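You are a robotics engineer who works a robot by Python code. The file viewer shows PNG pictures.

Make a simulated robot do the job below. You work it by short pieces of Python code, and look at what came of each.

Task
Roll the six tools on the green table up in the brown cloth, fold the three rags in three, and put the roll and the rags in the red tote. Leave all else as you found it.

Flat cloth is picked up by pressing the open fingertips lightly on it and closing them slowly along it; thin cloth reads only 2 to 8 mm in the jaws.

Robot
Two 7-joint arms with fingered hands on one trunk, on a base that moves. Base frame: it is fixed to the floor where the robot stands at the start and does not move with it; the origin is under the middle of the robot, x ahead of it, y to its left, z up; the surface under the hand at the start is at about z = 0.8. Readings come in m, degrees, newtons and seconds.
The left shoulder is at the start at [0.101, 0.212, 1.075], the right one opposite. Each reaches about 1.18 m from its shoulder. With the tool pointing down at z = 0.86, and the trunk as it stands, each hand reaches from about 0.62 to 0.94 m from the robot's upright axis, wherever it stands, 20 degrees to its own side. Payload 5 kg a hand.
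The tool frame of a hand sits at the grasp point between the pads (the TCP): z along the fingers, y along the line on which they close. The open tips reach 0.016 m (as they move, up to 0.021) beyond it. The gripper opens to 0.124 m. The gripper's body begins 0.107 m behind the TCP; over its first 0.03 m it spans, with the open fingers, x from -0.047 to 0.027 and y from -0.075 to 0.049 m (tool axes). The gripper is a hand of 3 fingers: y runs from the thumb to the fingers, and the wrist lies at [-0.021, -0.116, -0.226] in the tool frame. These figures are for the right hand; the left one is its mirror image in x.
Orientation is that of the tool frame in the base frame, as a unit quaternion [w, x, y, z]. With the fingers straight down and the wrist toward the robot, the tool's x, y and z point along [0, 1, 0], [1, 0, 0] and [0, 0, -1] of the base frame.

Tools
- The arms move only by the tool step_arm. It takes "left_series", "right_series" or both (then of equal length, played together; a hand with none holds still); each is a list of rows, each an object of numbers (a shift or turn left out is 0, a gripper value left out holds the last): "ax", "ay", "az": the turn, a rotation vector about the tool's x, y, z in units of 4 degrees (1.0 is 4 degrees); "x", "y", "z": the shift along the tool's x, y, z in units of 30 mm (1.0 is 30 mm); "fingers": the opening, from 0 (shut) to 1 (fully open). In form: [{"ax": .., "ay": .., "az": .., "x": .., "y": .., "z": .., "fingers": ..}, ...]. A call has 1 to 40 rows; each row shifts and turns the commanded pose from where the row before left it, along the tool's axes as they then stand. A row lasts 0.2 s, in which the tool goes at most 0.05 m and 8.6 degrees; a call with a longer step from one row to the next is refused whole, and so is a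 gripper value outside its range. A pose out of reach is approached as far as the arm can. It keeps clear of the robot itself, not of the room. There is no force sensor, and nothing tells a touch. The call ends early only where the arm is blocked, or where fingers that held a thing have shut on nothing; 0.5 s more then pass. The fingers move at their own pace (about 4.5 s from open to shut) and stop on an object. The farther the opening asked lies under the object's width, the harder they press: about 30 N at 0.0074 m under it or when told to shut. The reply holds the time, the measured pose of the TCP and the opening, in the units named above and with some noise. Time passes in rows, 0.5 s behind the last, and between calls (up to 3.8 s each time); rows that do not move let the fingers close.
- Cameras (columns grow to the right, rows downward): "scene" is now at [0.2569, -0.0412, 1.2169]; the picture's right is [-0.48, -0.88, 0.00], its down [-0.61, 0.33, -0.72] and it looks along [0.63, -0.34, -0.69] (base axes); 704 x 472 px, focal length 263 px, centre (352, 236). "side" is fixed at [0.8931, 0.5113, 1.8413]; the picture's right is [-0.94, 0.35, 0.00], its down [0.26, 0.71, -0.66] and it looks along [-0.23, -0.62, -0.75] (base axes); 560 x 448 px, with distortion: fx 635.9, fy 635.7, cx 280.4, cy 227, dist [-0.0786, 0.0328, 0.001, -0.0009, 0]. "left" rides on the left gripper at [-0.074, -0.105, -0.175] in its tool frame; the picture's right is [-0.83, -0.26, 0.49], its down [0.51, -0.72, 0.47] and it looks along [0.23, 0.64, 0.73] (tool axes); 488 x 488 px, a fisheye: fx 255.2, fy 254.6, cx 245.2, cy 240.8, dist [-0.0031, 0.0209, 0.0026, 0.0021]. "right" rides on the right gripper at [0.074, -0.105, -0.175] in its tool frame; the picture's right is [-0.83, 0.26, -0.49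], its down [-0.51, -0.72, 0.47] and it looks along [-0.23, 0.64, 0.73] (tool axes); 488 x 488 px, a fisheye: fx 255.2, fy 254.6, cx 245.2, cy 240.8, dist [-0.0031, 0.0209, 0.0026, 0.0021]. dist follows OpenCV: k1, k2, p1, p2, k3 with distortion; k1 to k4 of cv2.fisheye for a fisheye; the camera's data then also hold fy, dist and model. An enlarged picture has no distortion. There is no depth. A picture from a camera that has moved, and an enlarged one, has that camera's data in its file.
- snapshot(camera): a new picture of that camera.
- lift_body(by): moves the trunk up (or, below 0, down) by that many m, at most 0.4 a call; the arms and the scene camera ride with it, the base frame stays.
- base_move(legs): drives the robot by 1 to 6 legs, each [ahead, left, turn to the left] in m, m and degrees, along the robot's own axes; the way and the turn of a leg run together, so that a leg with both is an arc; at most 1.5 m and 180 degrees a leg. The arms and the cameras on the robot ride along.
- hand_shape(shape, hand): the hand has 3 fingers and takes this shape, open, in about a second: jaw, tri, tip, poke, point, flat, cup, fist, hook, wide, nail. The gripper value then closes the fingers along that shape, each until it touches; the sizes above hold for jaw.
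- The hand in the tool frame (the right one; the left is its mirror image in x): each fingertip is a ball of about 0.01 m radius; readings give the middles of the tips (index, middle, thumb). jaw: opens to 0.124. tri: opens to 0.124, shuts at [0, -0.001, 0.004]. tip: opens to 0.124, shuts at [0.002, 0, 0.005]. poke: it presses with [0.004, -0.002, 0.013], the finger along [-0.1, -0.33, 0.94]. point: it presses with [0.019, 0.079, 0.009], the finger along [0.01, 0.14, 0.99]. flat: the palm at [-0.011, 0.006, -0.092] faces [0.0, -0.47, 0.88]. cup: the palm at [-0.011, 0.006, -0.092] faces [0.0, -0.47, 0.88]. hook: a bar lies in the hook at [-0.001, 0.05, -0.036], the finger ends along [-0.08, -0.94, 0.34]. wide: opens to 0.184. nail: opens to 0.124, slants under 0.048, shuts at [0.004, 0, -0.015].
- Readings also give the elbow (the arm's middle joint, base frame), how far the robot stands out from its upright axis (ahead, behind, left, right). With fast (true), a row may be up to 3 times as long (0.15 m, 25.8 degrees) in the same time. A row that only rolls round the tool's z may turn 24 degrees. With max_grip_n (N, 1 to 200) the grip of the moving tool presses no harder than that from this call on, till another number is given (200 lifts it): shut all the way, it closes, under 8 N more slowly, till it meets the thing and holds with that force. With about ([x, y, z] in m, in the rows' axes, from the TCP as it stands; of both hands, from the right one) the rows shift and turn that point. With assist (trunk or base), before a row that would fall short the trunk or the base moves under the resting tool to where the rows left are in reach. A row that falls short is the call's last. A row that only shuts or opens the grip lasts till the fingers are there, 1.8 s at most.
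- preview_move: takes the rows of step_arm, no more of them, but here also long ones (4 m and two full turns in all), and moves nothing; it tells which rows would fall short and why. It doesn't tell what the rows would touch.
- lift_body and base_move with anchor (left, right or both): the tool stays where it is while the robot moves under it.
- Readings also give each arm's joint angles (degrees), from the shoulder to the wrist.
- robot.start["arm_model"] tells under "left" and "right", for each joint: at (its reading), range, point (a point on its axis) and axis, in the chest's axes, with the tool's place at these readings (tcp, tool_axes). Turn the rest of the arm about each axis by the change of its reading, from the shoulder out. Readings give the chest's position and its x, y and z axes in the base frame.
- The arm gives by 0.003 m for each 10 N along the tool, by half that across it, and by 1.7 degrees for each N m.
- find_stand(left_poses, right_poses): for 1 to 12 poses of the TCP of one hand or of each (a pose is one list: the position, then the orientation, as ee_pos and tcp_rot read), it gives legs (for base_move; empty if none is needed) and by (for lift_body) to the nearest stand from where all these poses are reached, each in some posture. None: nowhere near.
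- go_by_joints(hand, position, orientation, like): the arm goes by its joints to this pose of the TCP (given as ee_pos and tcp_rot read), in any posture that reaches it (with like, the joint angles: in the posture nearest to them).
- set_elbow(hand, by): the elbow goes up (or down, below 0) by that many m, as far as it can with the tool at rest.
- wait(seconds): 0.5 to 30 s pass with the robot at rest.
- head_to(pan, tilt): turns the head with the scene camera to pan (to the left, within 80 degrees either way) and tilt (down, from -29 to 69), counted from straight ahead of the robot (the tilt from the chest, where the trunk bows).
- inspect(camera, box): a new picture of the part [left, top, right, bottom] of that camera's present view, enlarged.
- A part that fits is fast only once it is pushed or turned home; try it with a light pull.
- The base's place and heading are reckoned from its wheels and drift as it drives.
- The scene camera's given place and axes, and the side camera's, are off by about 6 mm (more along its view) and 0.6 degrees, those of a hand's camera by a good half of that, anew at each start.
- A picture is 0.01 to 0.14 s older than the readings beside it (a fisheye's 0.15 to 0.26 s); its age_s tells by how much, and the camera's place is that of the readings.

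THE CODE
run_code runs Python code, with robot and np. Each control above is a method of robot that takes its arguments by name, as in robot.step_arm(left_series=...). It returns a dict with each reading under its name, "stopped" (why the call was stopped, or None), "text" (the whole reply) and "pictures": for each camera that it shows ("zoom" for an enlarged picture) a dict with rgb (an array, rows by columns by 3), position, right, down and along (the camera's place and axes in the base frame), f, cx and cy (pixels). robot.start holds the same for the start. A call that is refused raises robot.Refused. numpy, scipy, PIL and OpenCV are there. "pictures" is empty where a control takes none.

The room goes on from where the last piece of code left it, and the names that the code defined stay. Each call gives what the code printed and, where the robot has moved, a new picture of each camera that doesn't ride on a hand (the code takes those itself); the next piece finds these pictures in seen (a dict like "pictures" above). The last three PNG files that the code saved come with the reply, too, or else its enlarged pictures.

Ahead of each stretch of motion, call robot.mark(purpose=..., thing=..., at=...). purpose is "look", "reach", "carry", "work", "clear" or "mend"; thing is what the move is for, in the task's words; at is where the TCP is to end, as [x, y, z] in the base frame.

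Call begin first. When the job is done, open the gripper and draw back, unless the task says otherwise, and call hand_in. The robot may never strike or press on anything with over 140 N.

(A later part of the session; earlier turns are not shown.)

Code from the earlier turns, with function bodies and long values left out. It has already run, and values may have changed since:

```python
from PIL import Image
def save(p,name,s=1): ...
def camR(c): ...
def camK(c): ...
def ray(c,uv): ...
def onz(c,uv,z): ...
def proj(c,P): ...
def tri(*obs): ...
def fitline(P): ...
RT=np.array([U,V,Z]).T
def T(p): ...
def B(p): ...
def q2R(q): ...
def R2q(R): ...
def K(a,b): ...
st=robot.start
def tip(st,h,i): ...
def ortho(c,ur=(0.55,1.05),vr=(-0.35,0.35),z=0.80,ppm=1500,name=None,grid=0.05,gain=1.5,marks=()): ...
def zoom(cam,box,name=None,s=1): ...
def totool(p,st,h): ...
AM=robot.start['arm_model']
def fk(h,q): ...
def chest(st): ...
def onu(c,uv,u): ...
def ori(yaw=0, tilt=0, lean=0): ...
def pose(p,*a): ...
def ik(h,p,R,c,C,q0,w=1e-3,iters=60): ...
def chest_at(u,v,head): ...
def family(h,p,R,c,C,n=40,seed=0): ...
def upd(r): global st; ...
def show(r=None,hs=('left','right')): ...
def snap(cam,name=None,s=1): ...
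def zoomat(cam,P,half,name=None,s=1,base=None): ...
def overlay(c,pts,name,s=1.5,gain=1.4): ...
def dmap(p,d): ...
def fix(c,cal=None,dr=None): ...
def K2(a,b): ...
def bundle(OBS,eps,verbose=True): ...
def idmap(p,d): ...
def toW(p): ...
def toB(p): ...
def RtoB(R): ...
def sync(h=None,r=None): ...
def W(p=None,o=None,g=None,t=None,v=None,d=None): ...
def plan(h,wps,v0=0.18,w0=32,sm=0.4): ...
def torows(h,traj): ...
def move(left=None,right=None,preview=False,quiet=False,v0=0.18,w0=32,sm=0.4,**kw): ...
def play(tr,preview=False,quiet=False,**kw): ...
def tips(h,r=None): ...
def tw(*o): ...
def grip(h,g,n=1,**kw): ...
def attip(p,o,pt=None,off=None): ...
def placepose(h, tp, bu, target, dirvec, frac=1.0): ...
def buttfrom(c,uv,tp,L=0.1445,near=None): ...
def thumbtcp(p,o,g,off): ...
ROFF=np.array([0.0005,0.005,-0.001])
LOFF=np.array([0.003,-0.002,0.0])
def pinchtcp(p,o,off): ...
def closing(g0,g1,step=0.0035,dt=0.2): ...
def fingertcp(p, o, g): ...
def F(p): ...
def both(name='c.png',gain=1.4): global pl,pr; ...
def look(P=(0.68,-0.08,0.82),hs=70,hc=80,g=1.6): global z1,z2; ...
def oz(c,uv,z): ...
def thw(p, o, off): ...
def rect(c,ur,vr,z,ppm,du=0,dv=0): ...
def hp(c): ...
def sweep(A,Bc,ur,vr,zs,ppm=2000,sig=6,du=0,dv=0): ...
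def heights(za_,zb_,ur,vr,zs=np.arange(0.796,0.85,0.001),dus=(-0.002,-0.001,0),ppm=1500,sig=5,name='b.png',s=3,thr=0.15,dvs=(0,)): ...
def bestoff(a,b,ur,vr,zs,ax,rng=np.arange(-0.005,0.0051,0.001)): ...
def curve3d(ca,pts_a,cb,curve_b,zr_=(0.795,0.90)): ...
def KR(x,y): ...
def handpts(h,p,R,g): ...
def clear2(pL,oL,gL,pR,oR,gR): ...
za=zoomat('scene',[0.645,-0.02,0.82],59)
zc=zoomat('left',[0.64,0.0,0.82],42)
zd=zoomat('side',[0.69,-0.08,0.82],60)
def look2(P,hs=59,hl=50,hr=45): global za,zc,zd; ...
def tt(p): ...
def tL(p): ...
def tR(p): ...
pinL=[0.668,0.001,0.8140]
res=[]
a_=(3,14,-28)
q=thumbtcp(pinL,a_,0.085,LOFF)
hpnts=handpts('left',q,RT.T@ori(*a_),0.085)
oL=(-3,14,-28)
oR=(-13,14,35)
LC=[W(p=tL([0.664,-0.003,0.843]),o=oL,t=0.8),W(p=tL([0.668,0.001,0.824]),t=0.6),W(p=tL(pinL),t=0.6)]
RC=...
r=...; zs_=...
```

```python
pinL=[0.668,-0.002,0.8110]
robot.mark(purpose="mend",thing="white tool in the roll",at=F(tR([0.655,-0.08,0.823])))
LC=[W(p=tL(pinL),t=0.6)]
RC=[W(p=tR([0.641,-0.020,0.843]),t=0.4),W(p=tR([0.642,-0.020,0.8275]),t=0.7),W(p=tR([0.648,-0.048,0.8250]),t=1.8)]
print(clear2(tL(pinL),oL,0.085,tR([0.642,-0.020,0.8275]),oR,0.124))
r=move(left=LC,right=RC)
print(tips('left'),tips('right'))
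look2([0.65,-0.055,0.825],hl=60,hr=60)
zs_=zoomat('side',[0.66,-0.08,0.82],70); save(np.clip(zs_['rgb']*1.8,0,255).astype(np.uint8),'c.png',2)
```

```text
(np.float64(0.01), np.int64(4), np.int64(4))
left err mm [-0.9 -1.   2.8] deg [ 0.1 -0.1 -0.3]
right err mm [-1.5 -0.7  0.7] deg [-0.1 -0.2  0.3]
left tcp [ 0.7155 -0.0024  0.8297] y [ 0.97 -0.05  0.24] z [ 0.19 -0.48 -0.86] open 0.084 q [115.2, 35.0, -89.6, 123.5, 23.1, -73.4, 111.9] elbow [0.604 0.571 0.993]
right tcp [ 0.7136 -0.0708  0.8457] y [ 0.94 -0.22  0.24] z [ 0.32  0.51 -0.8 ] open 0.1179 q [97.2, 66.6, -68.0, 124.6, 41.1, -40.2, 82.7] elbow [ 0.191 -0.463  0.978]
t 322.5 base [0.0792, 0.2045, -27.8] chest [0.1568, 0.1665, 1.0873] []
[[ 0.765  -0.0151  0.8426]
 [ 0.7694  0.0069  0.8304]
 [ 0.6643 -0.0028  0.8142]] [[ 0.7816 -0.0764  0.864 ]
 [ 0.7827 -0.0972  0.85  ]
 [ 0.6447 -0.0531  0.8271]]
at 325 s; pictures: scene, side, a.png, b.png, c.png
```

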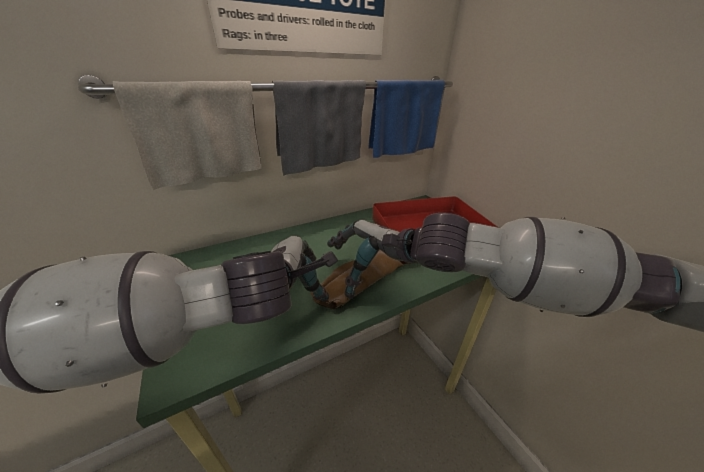

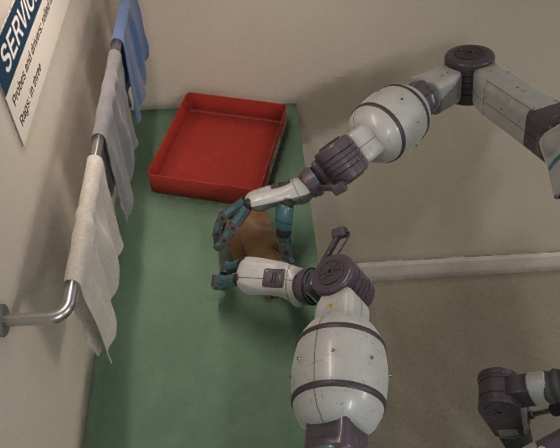

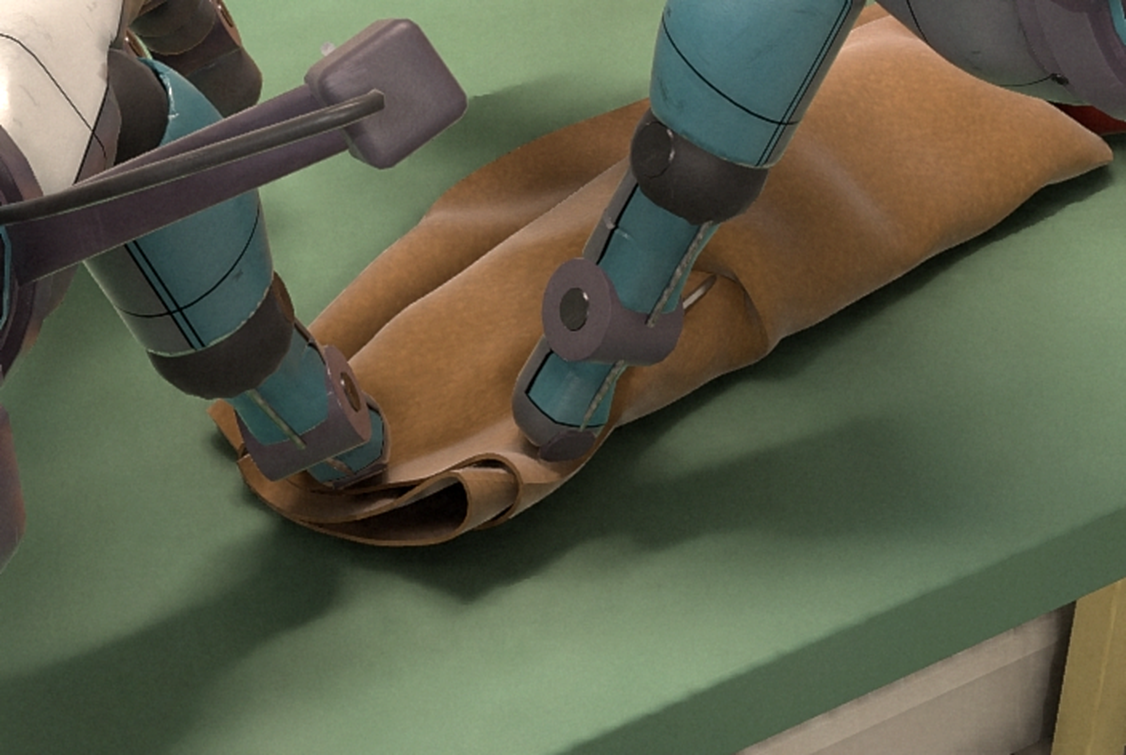

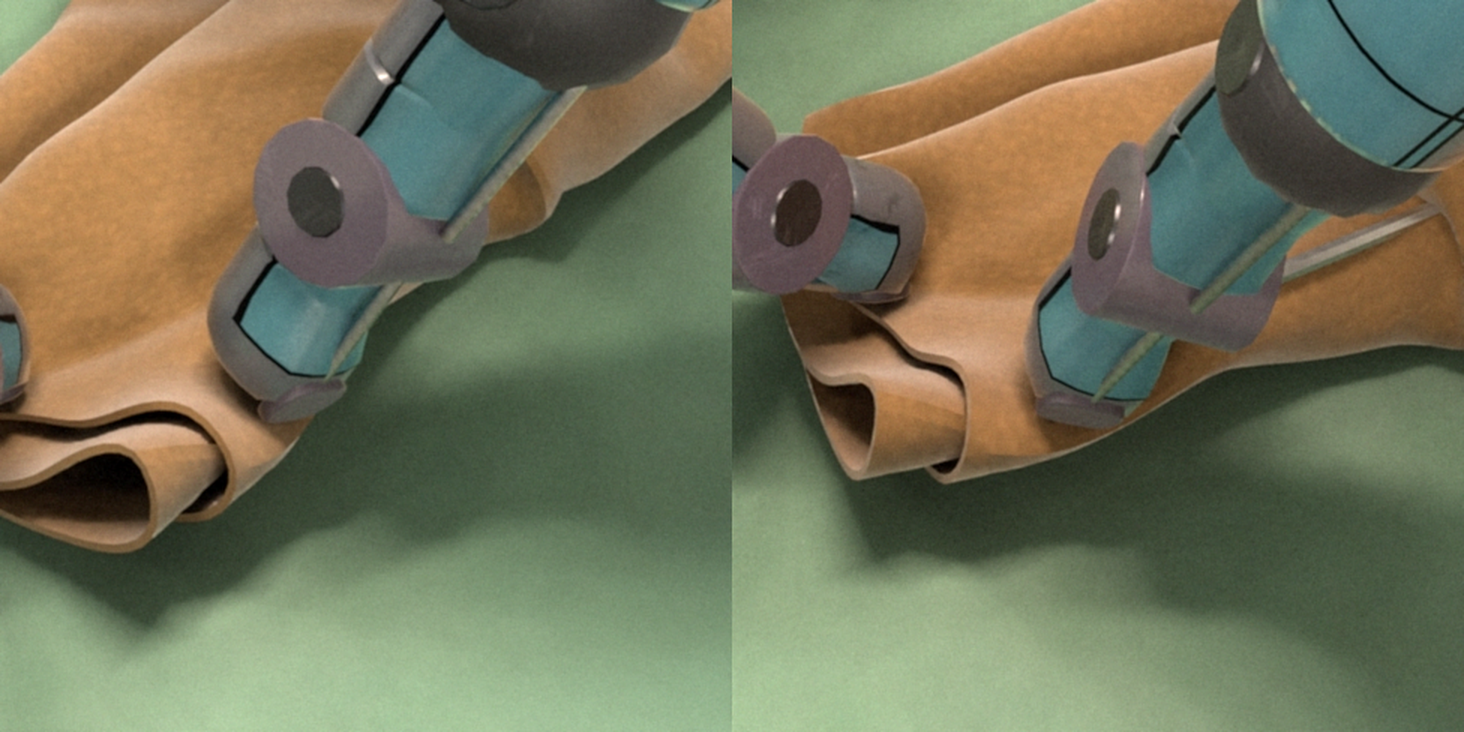

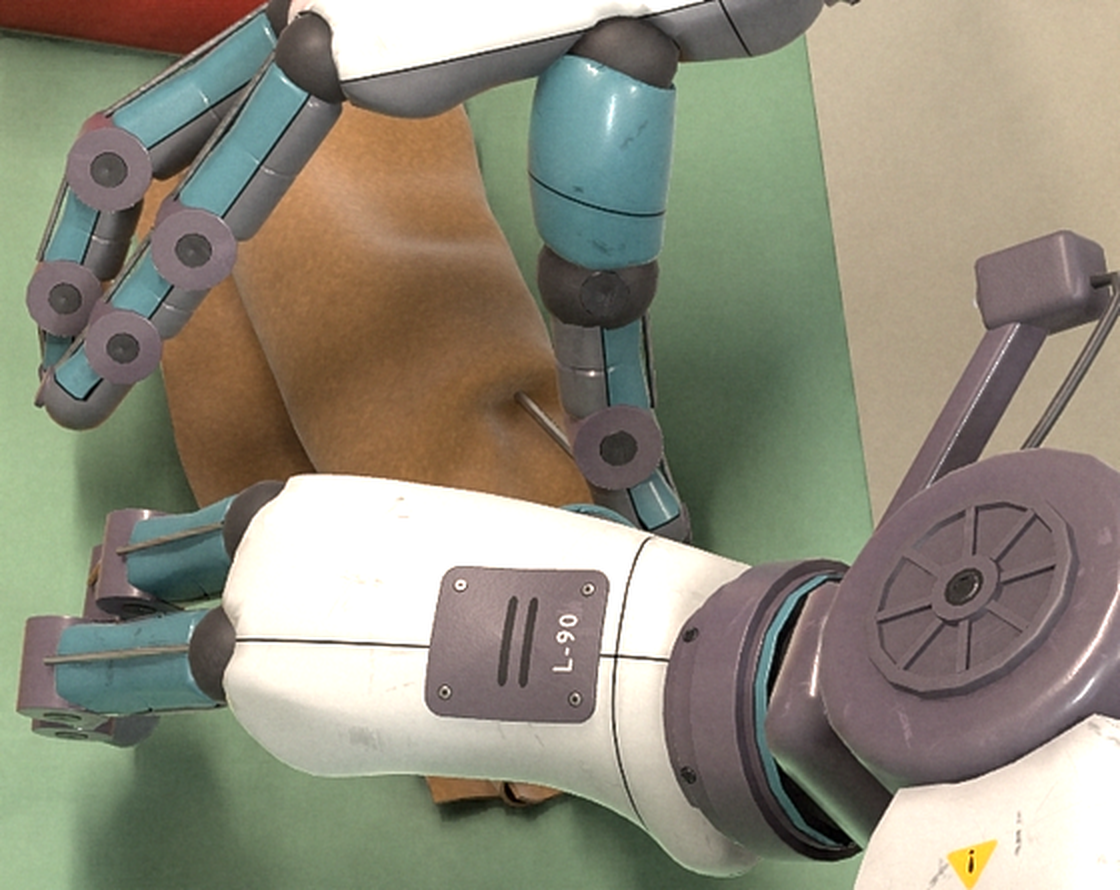

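```python
print('hole',tw((za,(712/1.6,280/1.6)),(zd,KR(1435,211)),(zs_,(519/2,396/2))),tw((za,(712/1.6,280/1.6)),(zs_,(519/2,396/2))))
print(curve3d(zs_,np.array([(545,425),(570,452)])/2,zd,np.array([KR(1435,211),KR(1286,270),KR(1137,329)])))
print(tips('right')[2]+ROFF)
pS=snap('side'); a=ortho(zs_,(0.58,0.82),(-0.26,0.06),z=0.815,ppm=3000,gain=1.8,grid=0.02,name='a.png')
zz=zoomat('right',[0.665,-0.08,0.82],45); save(np.clip(zz['rgb']*2.2,0,255).astype(np.uint8),'b.png',2)
```

```text
hole (array([ 0.6717, -0.1056,  0.8163]), array([0.0011, 0.0032, 0.0039])) (array([ 0.6701, -0.1026,  0.818 ]), array([0.002, 0.002]))
[[ 0.6636 -0.0887  0.8192  0.5752]
 [ 0.6577 -0.0779  0.821   0.3114]]
[ 0.6452 -0.0481  0.8261]
at 325 s; pictures: a.png, b.png
```

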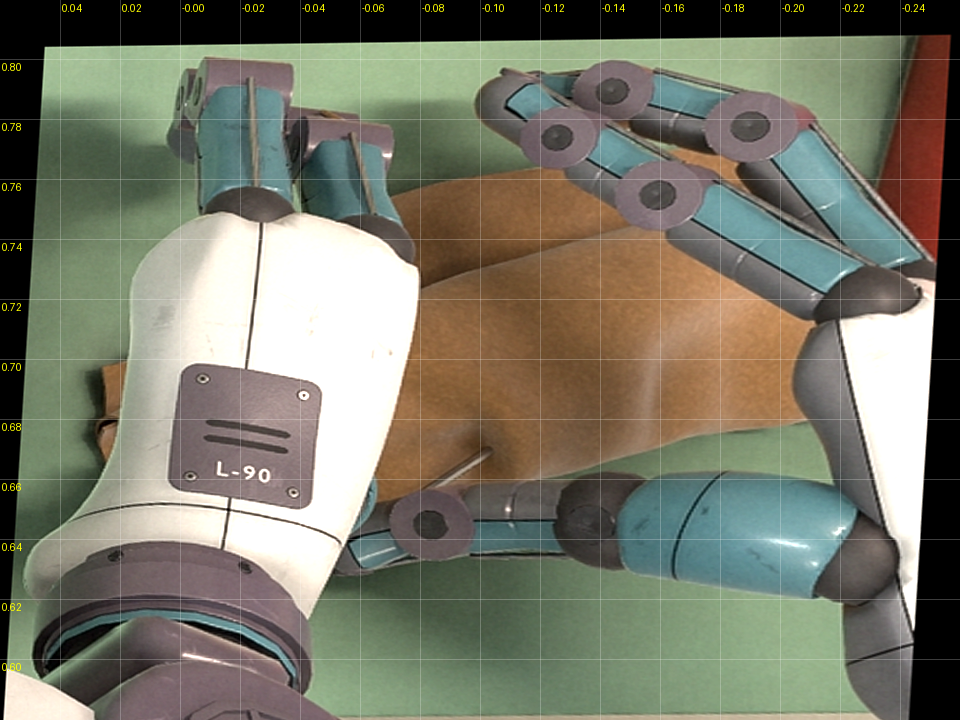

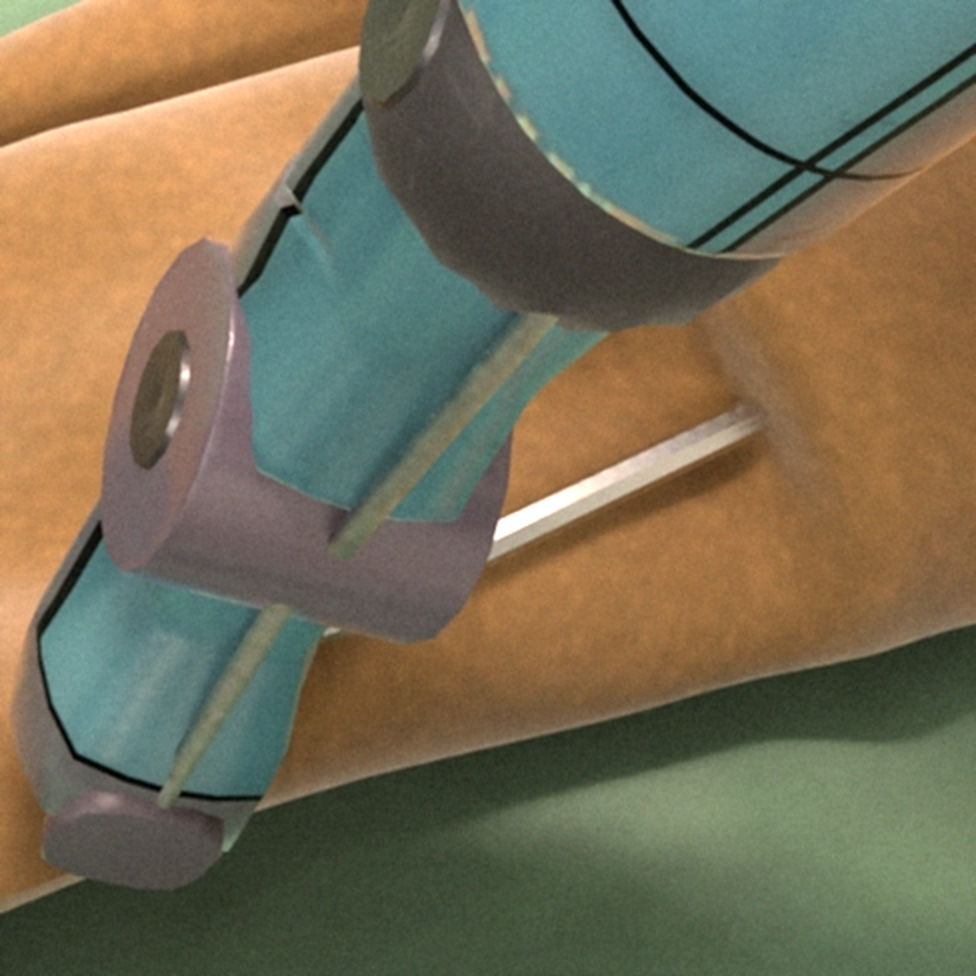

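```python
oL=(0,14,-28); oR=(-7,14,35)
pinL=[0.662,-0.002,0.8085]
print(clear2(tL(pinL),oL,0.085,tR([0.662,-0.045,0.825]),oR,0.124))
LC=[W(p=tL(pinL),o=oL,t=1.2)]
RC=[W(t=0.3),W(p=tR([0.662,-0.045,0.8245]),o=oR,t=1.4)]
r=move(left=LC,right=RC)
print(tips('left'),tips('right'))
look2([0.665,-0.06,0.825],hl=60,hr=60)
zs_=zoomat('side',[0.67,-0.08,0.82],60); save(np.clip(zs_['rgb']*1.8,0,255).astype(np.uint8),'c.png',2)
```

```text
(np.float64(0.024), np.int64(4), np.int64(4))
left err mm [-0.3 -1.4  4.9] deg [ 0.5 -0.1 -0.2]
right err mm [-1.3 -0.6 -0. ] deg [ 0.3 -0.1  0.5]
left tcp [ 0.7101 -0.0001  0.8293] y [ 0.97 -0.    0.23] z [ 0.2  -0.47 -0.86] open 0.0851 q [115.1, 34.2, -89.8, 124.4, 22.5, -77.1, 114.3] elbow [0.606 0.565 0.991]
right tcp [ 0.7292 -0.0606  0.8445] y [ 0.96 -0.12  0.23] z [ 0.26  0.54 -0.8 ] open 0.1211 q [100.1, 64.7, -70.4, 120.3, 50.8, -35.6, 71.8] elbow [ 0.209 -0.458  0.981]
t 328.3 base [0.0792, 0.2045, -27.8] chest [0.1569, 0.1665, 1.087] []
[[ 0.7603 -0.0104  0.842 ]
 [ 0.7636  0.0118  0.8298]
 [ 0.658  -0.0007  0.8141]] [[ 0.7976 -0.059   0.8623]
 [ 0.8008 -0.0796  0.8483]
 [ 0.6541 -0.0504  0.8275]]
at 329 s; pictures: scene, side, a.png, b.png, c.png
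```

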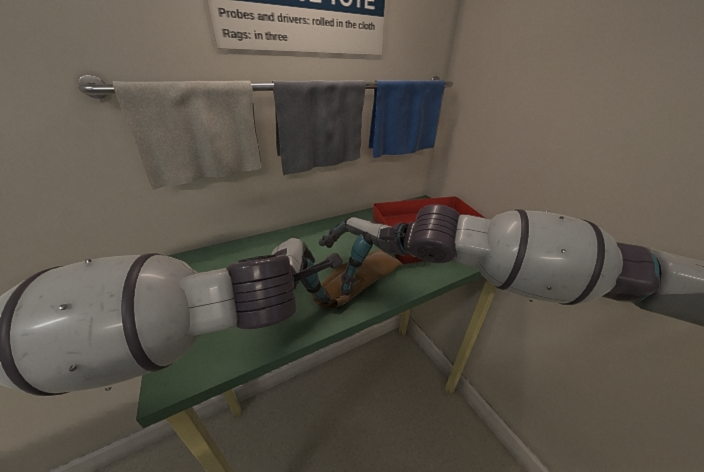

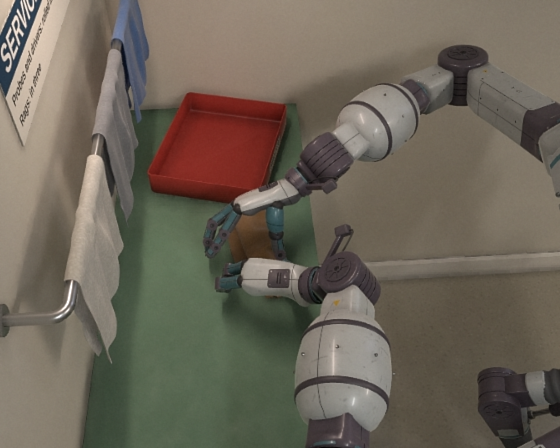

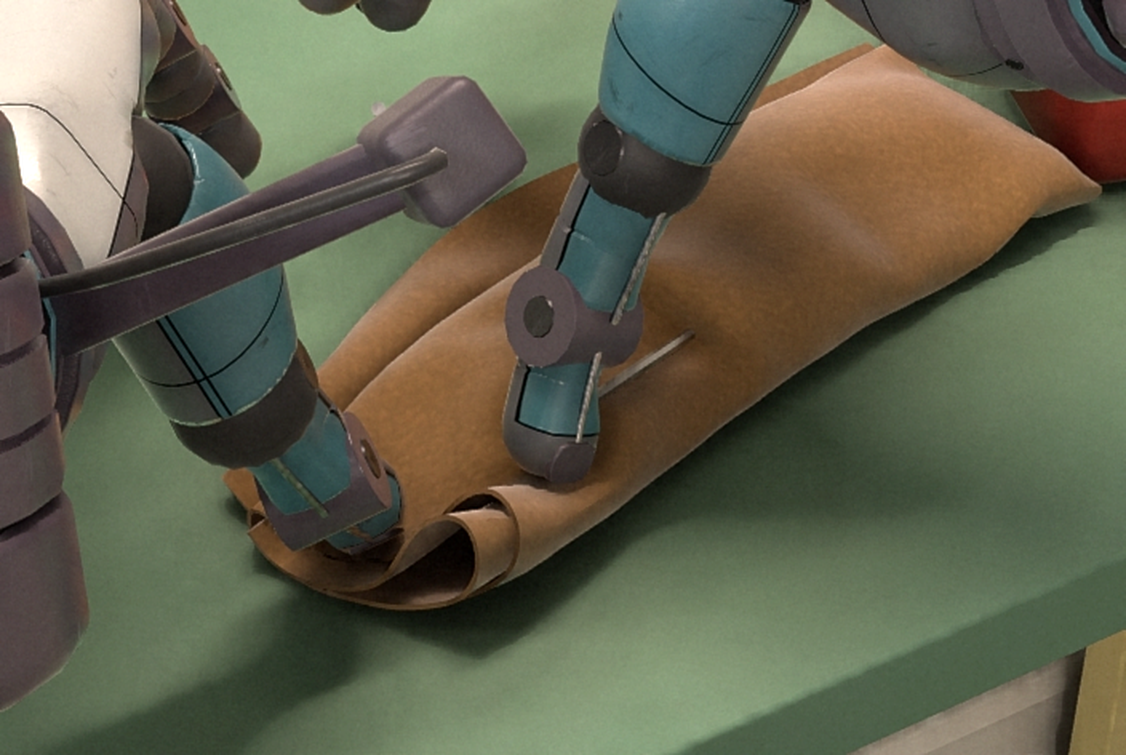

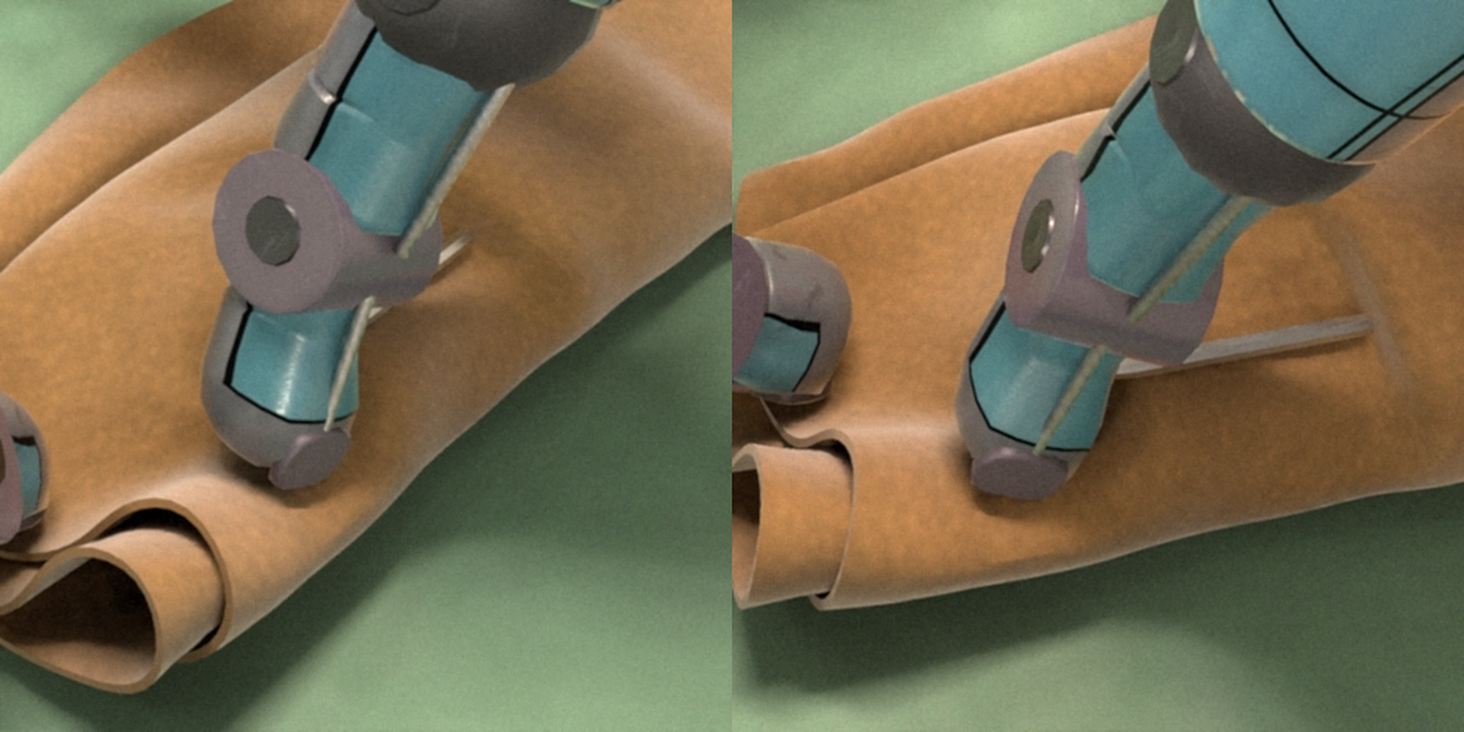

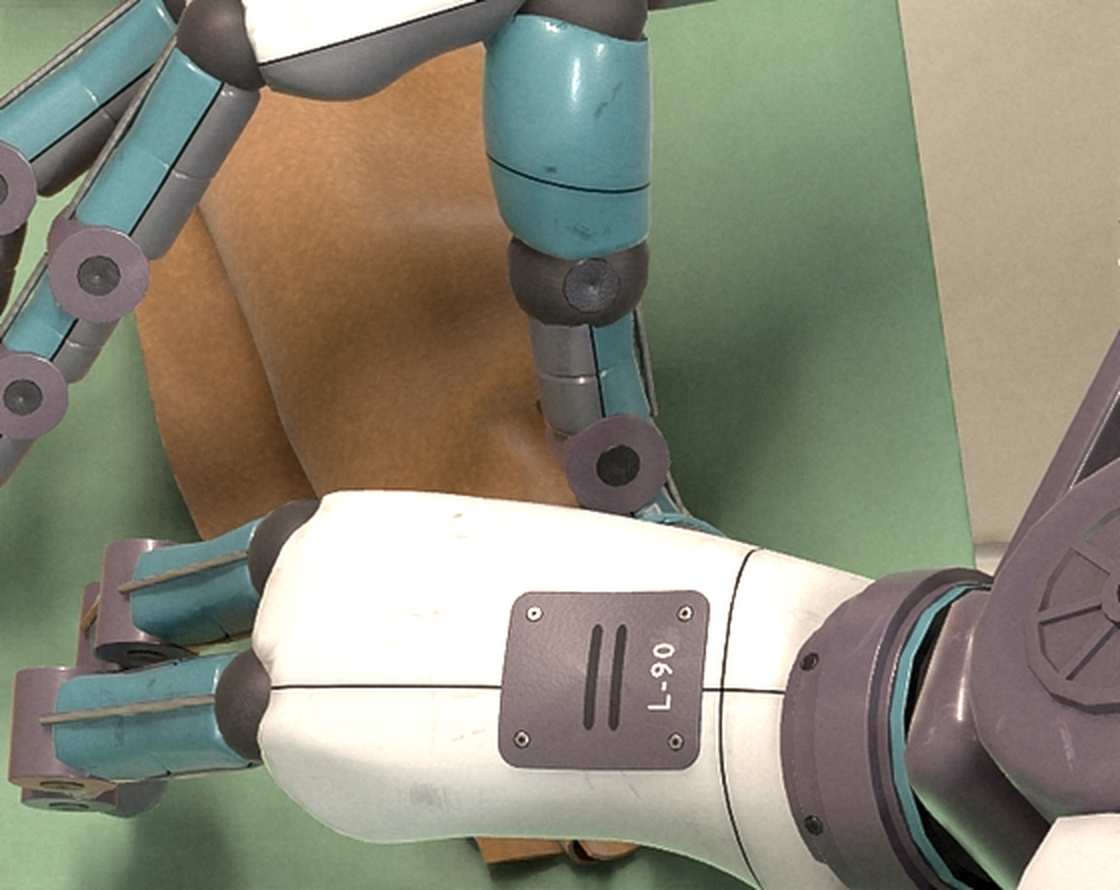

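```python
Hh=tw((za,(693/1.6,337/1.6)),(zd,KR(1373,323)),(zc,K(469,237)),(zs_,(541/2,402/2))); print('hole',Hh, tw((za,(693/1.6,337/1.6)),(zc,K(469,237))),tw((zd,KR(1373,323)),(zc,K(469,237))))
print(curve3d(za,np.array([(693,337),(650,364),(600,394)])/1.6,zd,np.array([KR(1400,318),KR(1373,323),KR(1118,369),KR(1000,390)])))
print(tips('right')[2]+ROFF, st['right_fingertips'])
print('R nail',tw((za,(570/1.6,462/1.6)),(zc,K(308,458)),(zd,KR(1020,475))))
```

```text
hole (array([ 0.6752, -0.0998,  0.8143]), array([0.0009, 0.002 , 0.0017, 0.0015])) (array([ 0.6794, -0.1016,  0.8103]), array([0.0004, 0.0004])) (array([ 0.6785, -0.1021,  0.81  ]), array([0.0011, 0.0011]))
[[ 0.6709 -0.0962  0.8189  0.3873]
 [ 0.6636 -0.0802  0.8227  0.1664]
 [ 0.6554 -0.0623  0.8277  0.2445]]
[ 0.6546 -0.0454  0.8265] [[0.009, 0.0702, 0.0044], [-0.016, 0.0725, 0.0052], [0.0008, -0.0774, -0.0007]]
R nail (array([ 0.6455, -0.0502,  0.8186]), array([0.0012, 0.001 , 0.002 ]))
at 329 s; pictures: none, as the robot has not moved
```

```python
print(AM['left']['range'],AM['right']['range'])
oL=(4,14,-28); oR=(20,12,30)
pinL=[0.626,0.000,0.8090]; th=[0.651,-0.046,0.8255]
print(clear2(tL(pinL),oL,0.085,tR(th),oR,0.124),clear2(tL([0.645,0,0.81]),(2,14,-28),0.085,thw(th,(6,13,33),ROFF),(6,13,33),0.124))
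LC=[W(p=tL([0.658,-0.002,0.8115]),t=0.4),W(p=tL([0.626,0.0,0.8115]),o=oL,t=1.2),W(p=tL(pinL),t=0.5)]
RC=[W(p=thw([0.657,-0.046,0.825],(-7,14,35),ROFF),t=0.4),W(p=thw([0.654,-0.046,0.825],(6,13,33),ROFF),o=(6,13,33),t=0.9),W(p=tR(th),o=oR,t=0.9)]
r=move(left=LC,right=RC,preview=True)
if 'every row is in reach' in r['text']:
    r=move(left=LC,right=RC)
    print(tips('left'),tips('right'),st['right_fingertips'],st['left_fingertips'])
    look2([0.655,-0.06,0.825],hl=60,hr=65)
    zs_=zoomat('side',[0.67,-0.08,0.82],60); save(np.clip(zs_['rgb']*1.8,0,255).astype(np.uint8),'c.png',2)
```

```text
[[-66.0, 170.0], [-23.0, 147.0], [-147.0, 147.0], [2.0, 144.0], [-164.0, 164.0], [-115.0, 115.0], [-172.0, 172.0]] [[-66.0, 170.0], [-23.0, 147.0], [-147.0, 147.0], [2.0, 144.0], [-164.0, 164.0], [-115.0, 115.0], [-172.0, 172.0]]
(np.float64(0.021), np.int64(0), np.int64(0)) (np.float64(0.026), np.int64(0), np.int64(0))
13 rows; every row is in reach
left fingertips at the last pose, as now bent (base frame): [[0.694, -0.208, 0.838], [0.701, -0.188, 0.827], [0.597, -0.178, 0.81]]
right fingertips at the last pose, as now bent (base frame): [[0.745, -0.219, 0.858], [0.751, -0.24, 0.845], [0.6, -0.238, 0.827]]
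left err mm [-0.6 -0.7  4.3] deg [ 0.4 -0.2 -0.6]
right err mm [-1.6 -0.5 -0.3] deg [0.1 0.3 0.2]
left tcp [0.6736 0.0062 0.8292] y [0.97 0.07 0.23] z [ 0.24 -0.46 -0.86] open 0.0836 q [113.9, 32.4, -89.7, 129.0, 20.6, -86.7, 119.2] elbow [0.608 0.552 0.981]
right tcp [ 0.7154 -0.0288  0.8429] y [0.92 0.33 0.2 ] z [-0.01  0.54 -0.84] open 0.119 q [107.7, 60.8, -75.8, 111.0, 96.3, -35.9, 17.5] elbow [ 0.249 -0.449  0.997]
t 332.5 base [0.0792, 0.2045, -27.8] chest [0.1569, 0.1665, 1.0869] []
[[ 0.7245 -0.0002  0.8418]
 [ 0.726   0.0221  0.8295]
 [ 0.6221  0.0016  0.814 ]] [[ 0.7762  0.0042  0.858 ]
 [ 0.7881 -0.014   0.8454]
 [ 0.6488 -0.0518  0.8254]] [[0.009, 0.0702, 0.0044], [-0.016, 0.0725, 0.0052], [-0.0009, -0.0724, 0.0026]] [[-0.0096, 0.052, 0.0045], [0.0159, 0.0523, 0.0052], [0.0004, -0.0536, 0.003]]
at 333 s; pictures: scene, side, a.png, b.png, c.png
```

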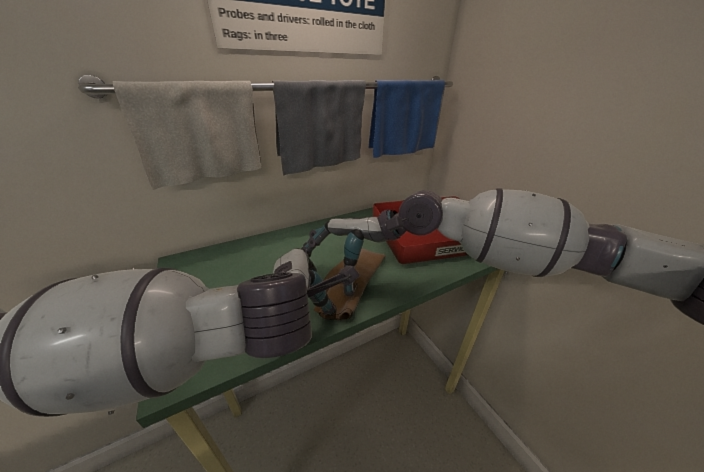

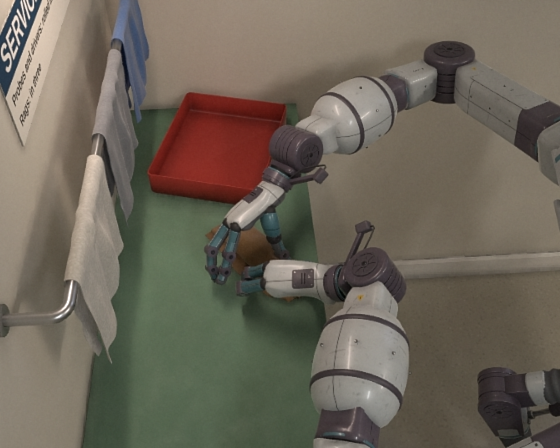

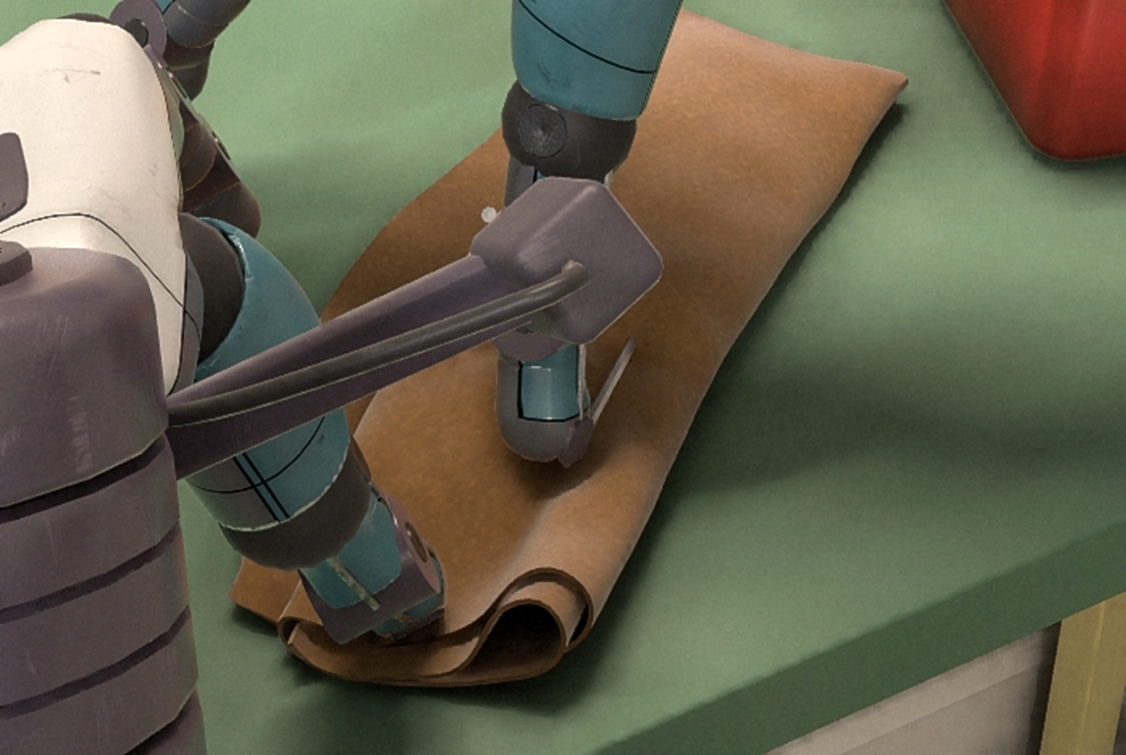

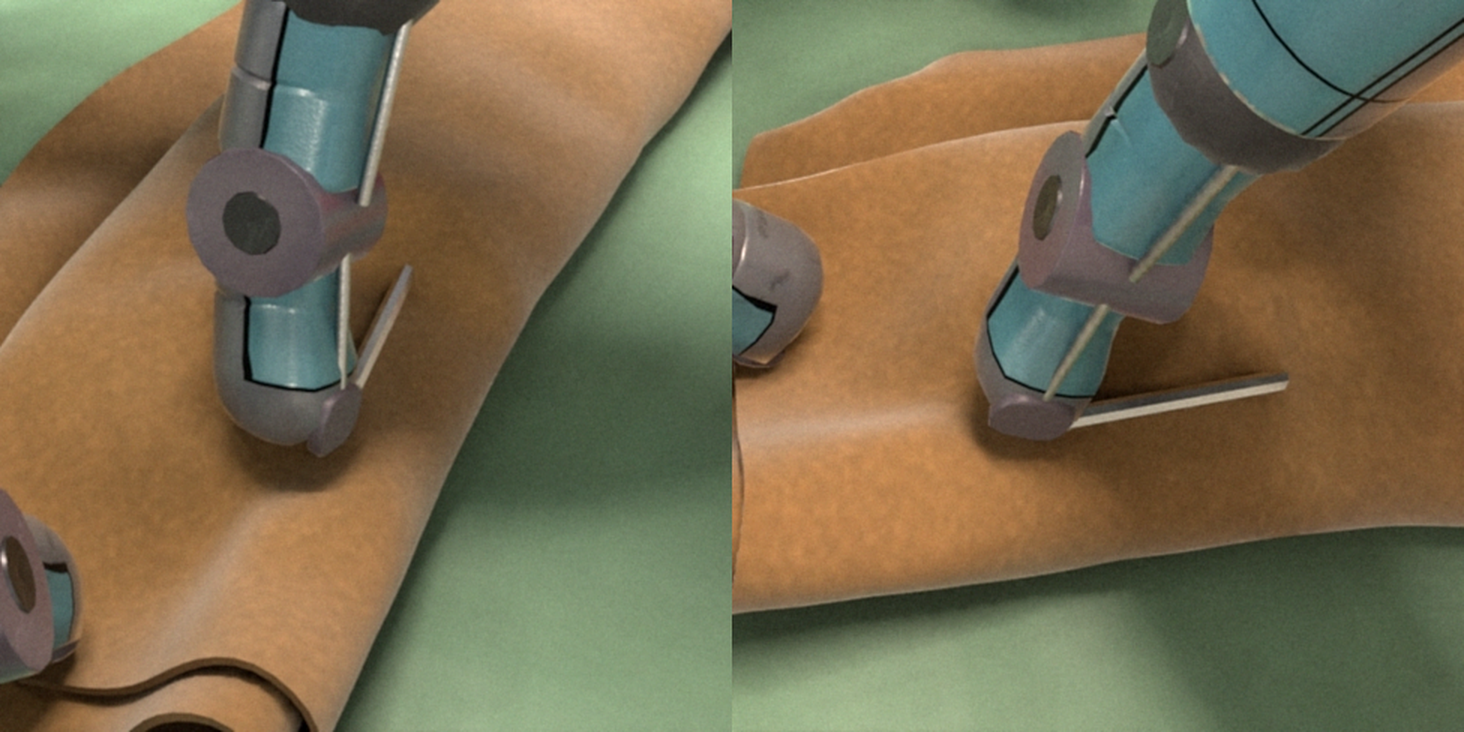

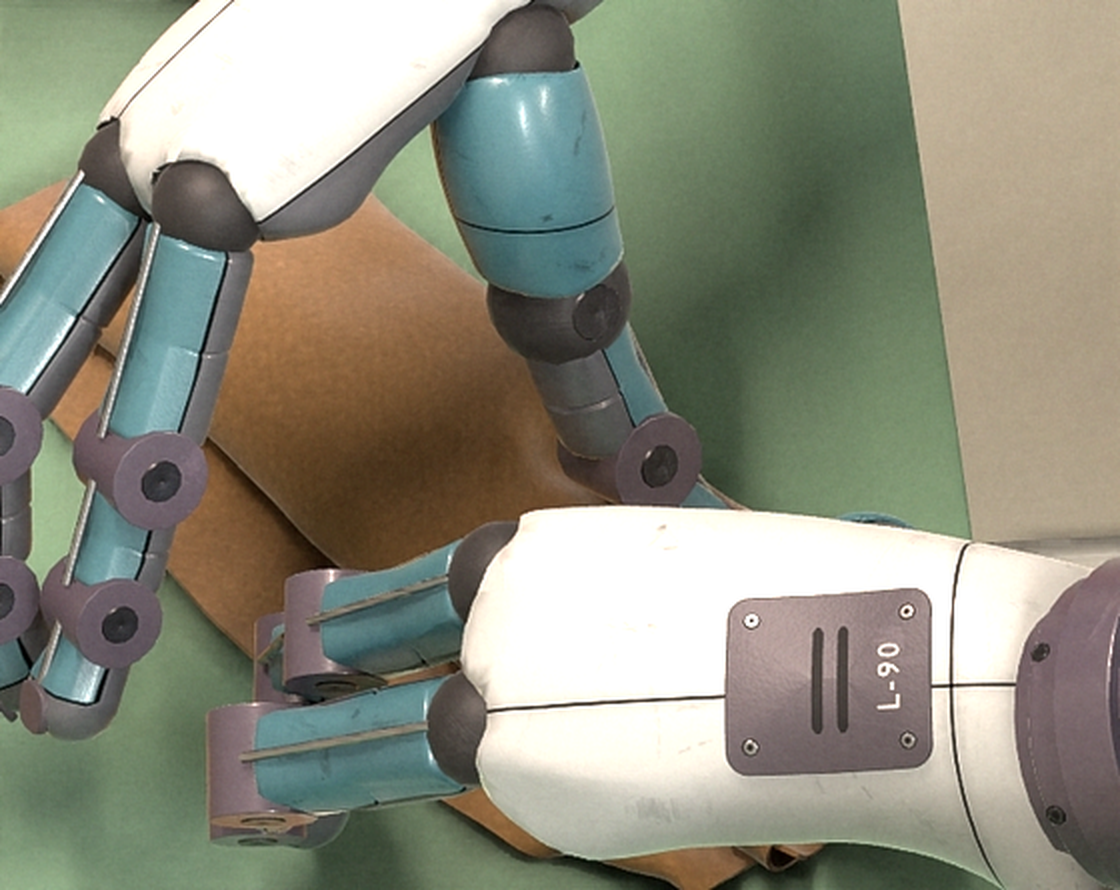

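```python
Hh=tw((za,(633/1.6,342/1.6)),(zd,KR(1287,381)),(zc,K(409,268))); print('hole',Hh, tw((za,(633/1.6,342/1.6)),(zd,KR(1287,381))),tw((zd,KR(1287,381)),(zc,K(409,268))))
print(curve3d(za,np.array([(633,342),(613,381),(594,420)])/1.6,zd,np.array([KR(1320,374),KR(1287,381),KR(1075,422),KR(1000,437)])))
print(curve3d(zc,np.array([K(409,268),K(385,327),K(361,385)]),zd,np.array([KR(1320,374),KR(1287,381),KR(1075,422),KR(1000,437)])))
print(tips('right')[2]+ROFF, tips('left')[2]+LOFF)
print('R nail',tw((za,(575/1.6,442/1.6)),(zc,K(333,420)),(zd,KR(1033,418))))
```

```text
hole (array([ 0.6714, -0.0875,  0.8123]), array([0.0018, 0.0035, 0.002 ])) (array([ 0.6709, -0.0878,  0.8112]), array([0.0026, 0.0026])) (array([ 0.6705, -0.0881,  0.8129]), array([0.0027, 0.0027]))
[[ 0.6809 -0.0909  0.8034 19.3464]
 [ 0.6786 -0.0841  0.795  20.2804]
 [ 0.6686 -0.0733  0.795  23.1413]]
[[ 0.6801 -0.092   0.8048 16.5499]
 [ 0.6752 -0.0859  0.795   6.1444]
 [ 0.6636 -0.0753  0.795   3.7713]]
[ 0.6493 -0.0468  0.8244] [ 0.6251 -0.0004  0.814 ]
R nail (array([ 0.6397, -0.0564,  0.8193]), array([0.0035, 0.0012, 0.0042]))
at 333 s; pictures: none, as the robot has not moved
```

```python
P=[0.652,-0.062,0.82]
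zc=zoomat('left',P,41); zd=zoomat('right',P,41)
def crop(p,box,s): return Image.fromarray(np.clip(p['rgb']*2.3,0,255).astype(np.uint8)).crop(box).resize((int((box[2]-box[0])*s),int((box[3]-box[1])*s)),Image.BICUBIC)
save(np.clip(np.hstack([zc['rgb'],zd['rgb']])*2.3,0,255).astype(np.uint8),'b.png',1.5)
crop(za,(290,190,430,310),7).save('a.png')
```

```text
at 333 s; pictures: b.png, a.png
```

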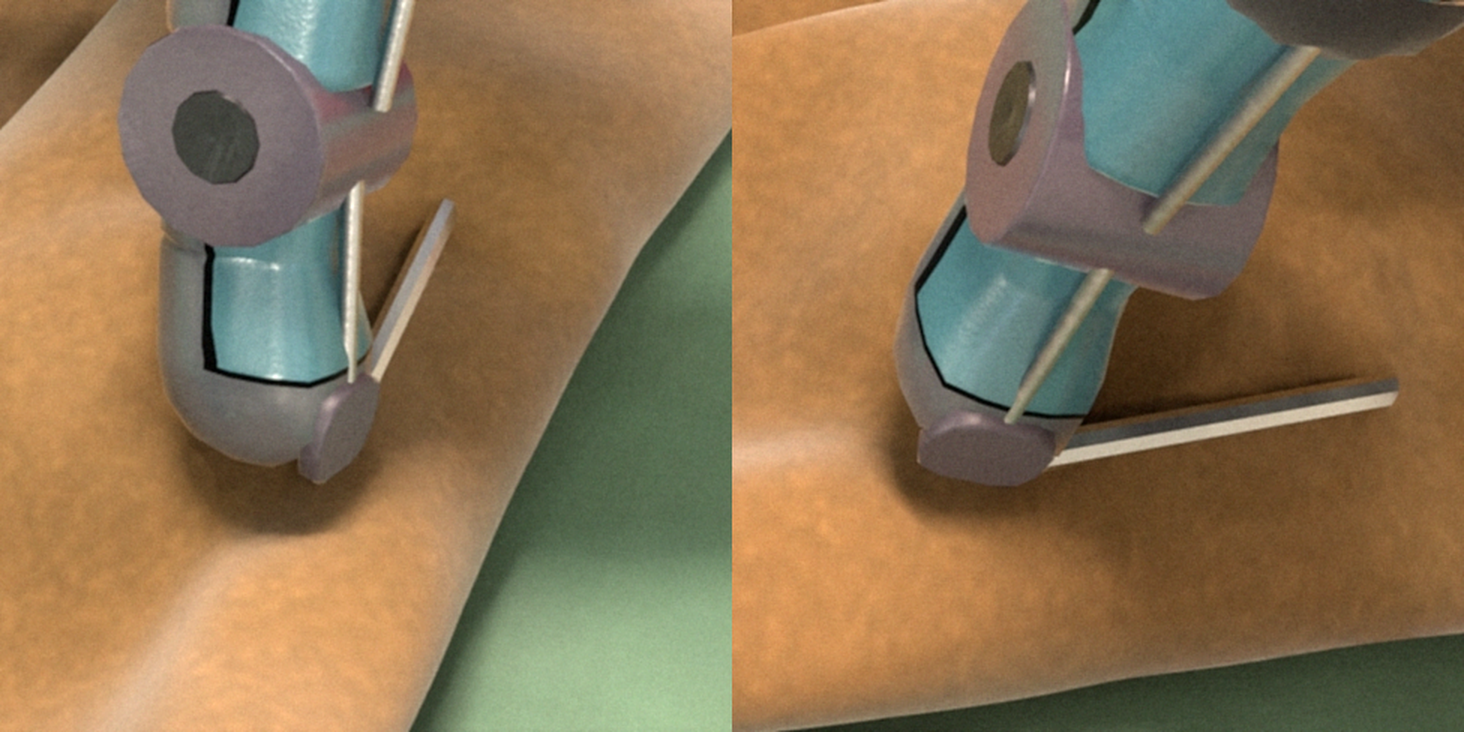

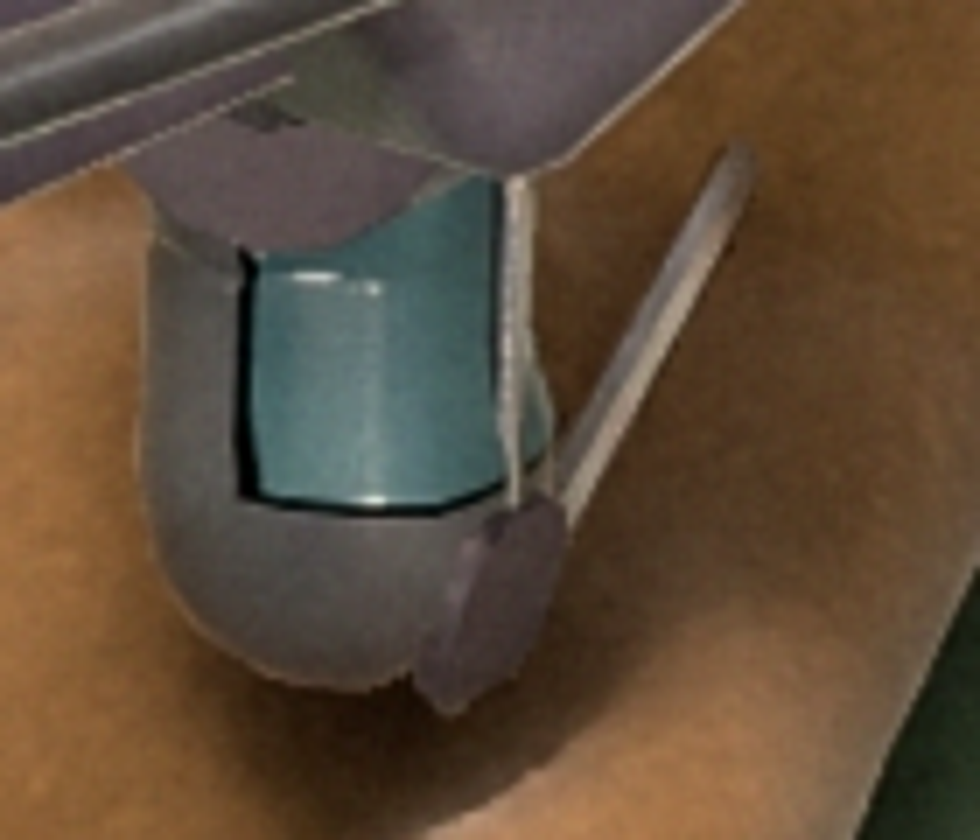

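```python
RC=[W(p=tR([0.6605,-0.0545,0.8225]),t=1.3)]
r=move(right=RC)
print(tips('left'),tips('right'),st['right_fingertips'],st['left_fingertips'])
look2([0.66,-0.065,0.82],hl=60,hr=65)
zs_=zoomat('side',[0.69,-0.08,0.82],70); save(np.clip(zs_['rgb']*1.8,0,255).astype(np.uint8),'c.png',2)
```

```text
right err mm [-1.1 -0.8  0.2] deg [0.1 0.4 0.3]
right tcp [ 0.7253 -0.0377  0.8404] y [0.92 0.33 0.2 ] z [-0.01  0.54 -0.84] open 0.1201 q [107.3, 60.3, -75.1, 109.0, 98.0, -36.5, 15.3] elbow [ 0.252 -0.447  0.994]
t 335.4 base [0.0792, 0.2045, -27.8] chest [0.1569, 0.1666, 1.0869] []
[[ 0.7247 -0.0002  0.8421]
 [ 0.7262  0.0221  0.8298]
 [ 0.6235  0.001   0.8137]] [[ 0.7862 -0.0046  0.8554]
 [ 0.7981 -0.0228  0.8428]
 [ 0.6544 -0.0633  0.8249]] [[0.009, 0.0702, 0.0044], [-0.016, 0.0725, 0.0052], [-0.0004, -0.0769, -0.0004]] [[-0.0096, 0.052, 0.0045], [0.0159, 0.0523, 0.0052], [0.0003, -0.0526, 0.0041]]
at 336 s; pictures: scene, side, a.png, b.png, c.png
```

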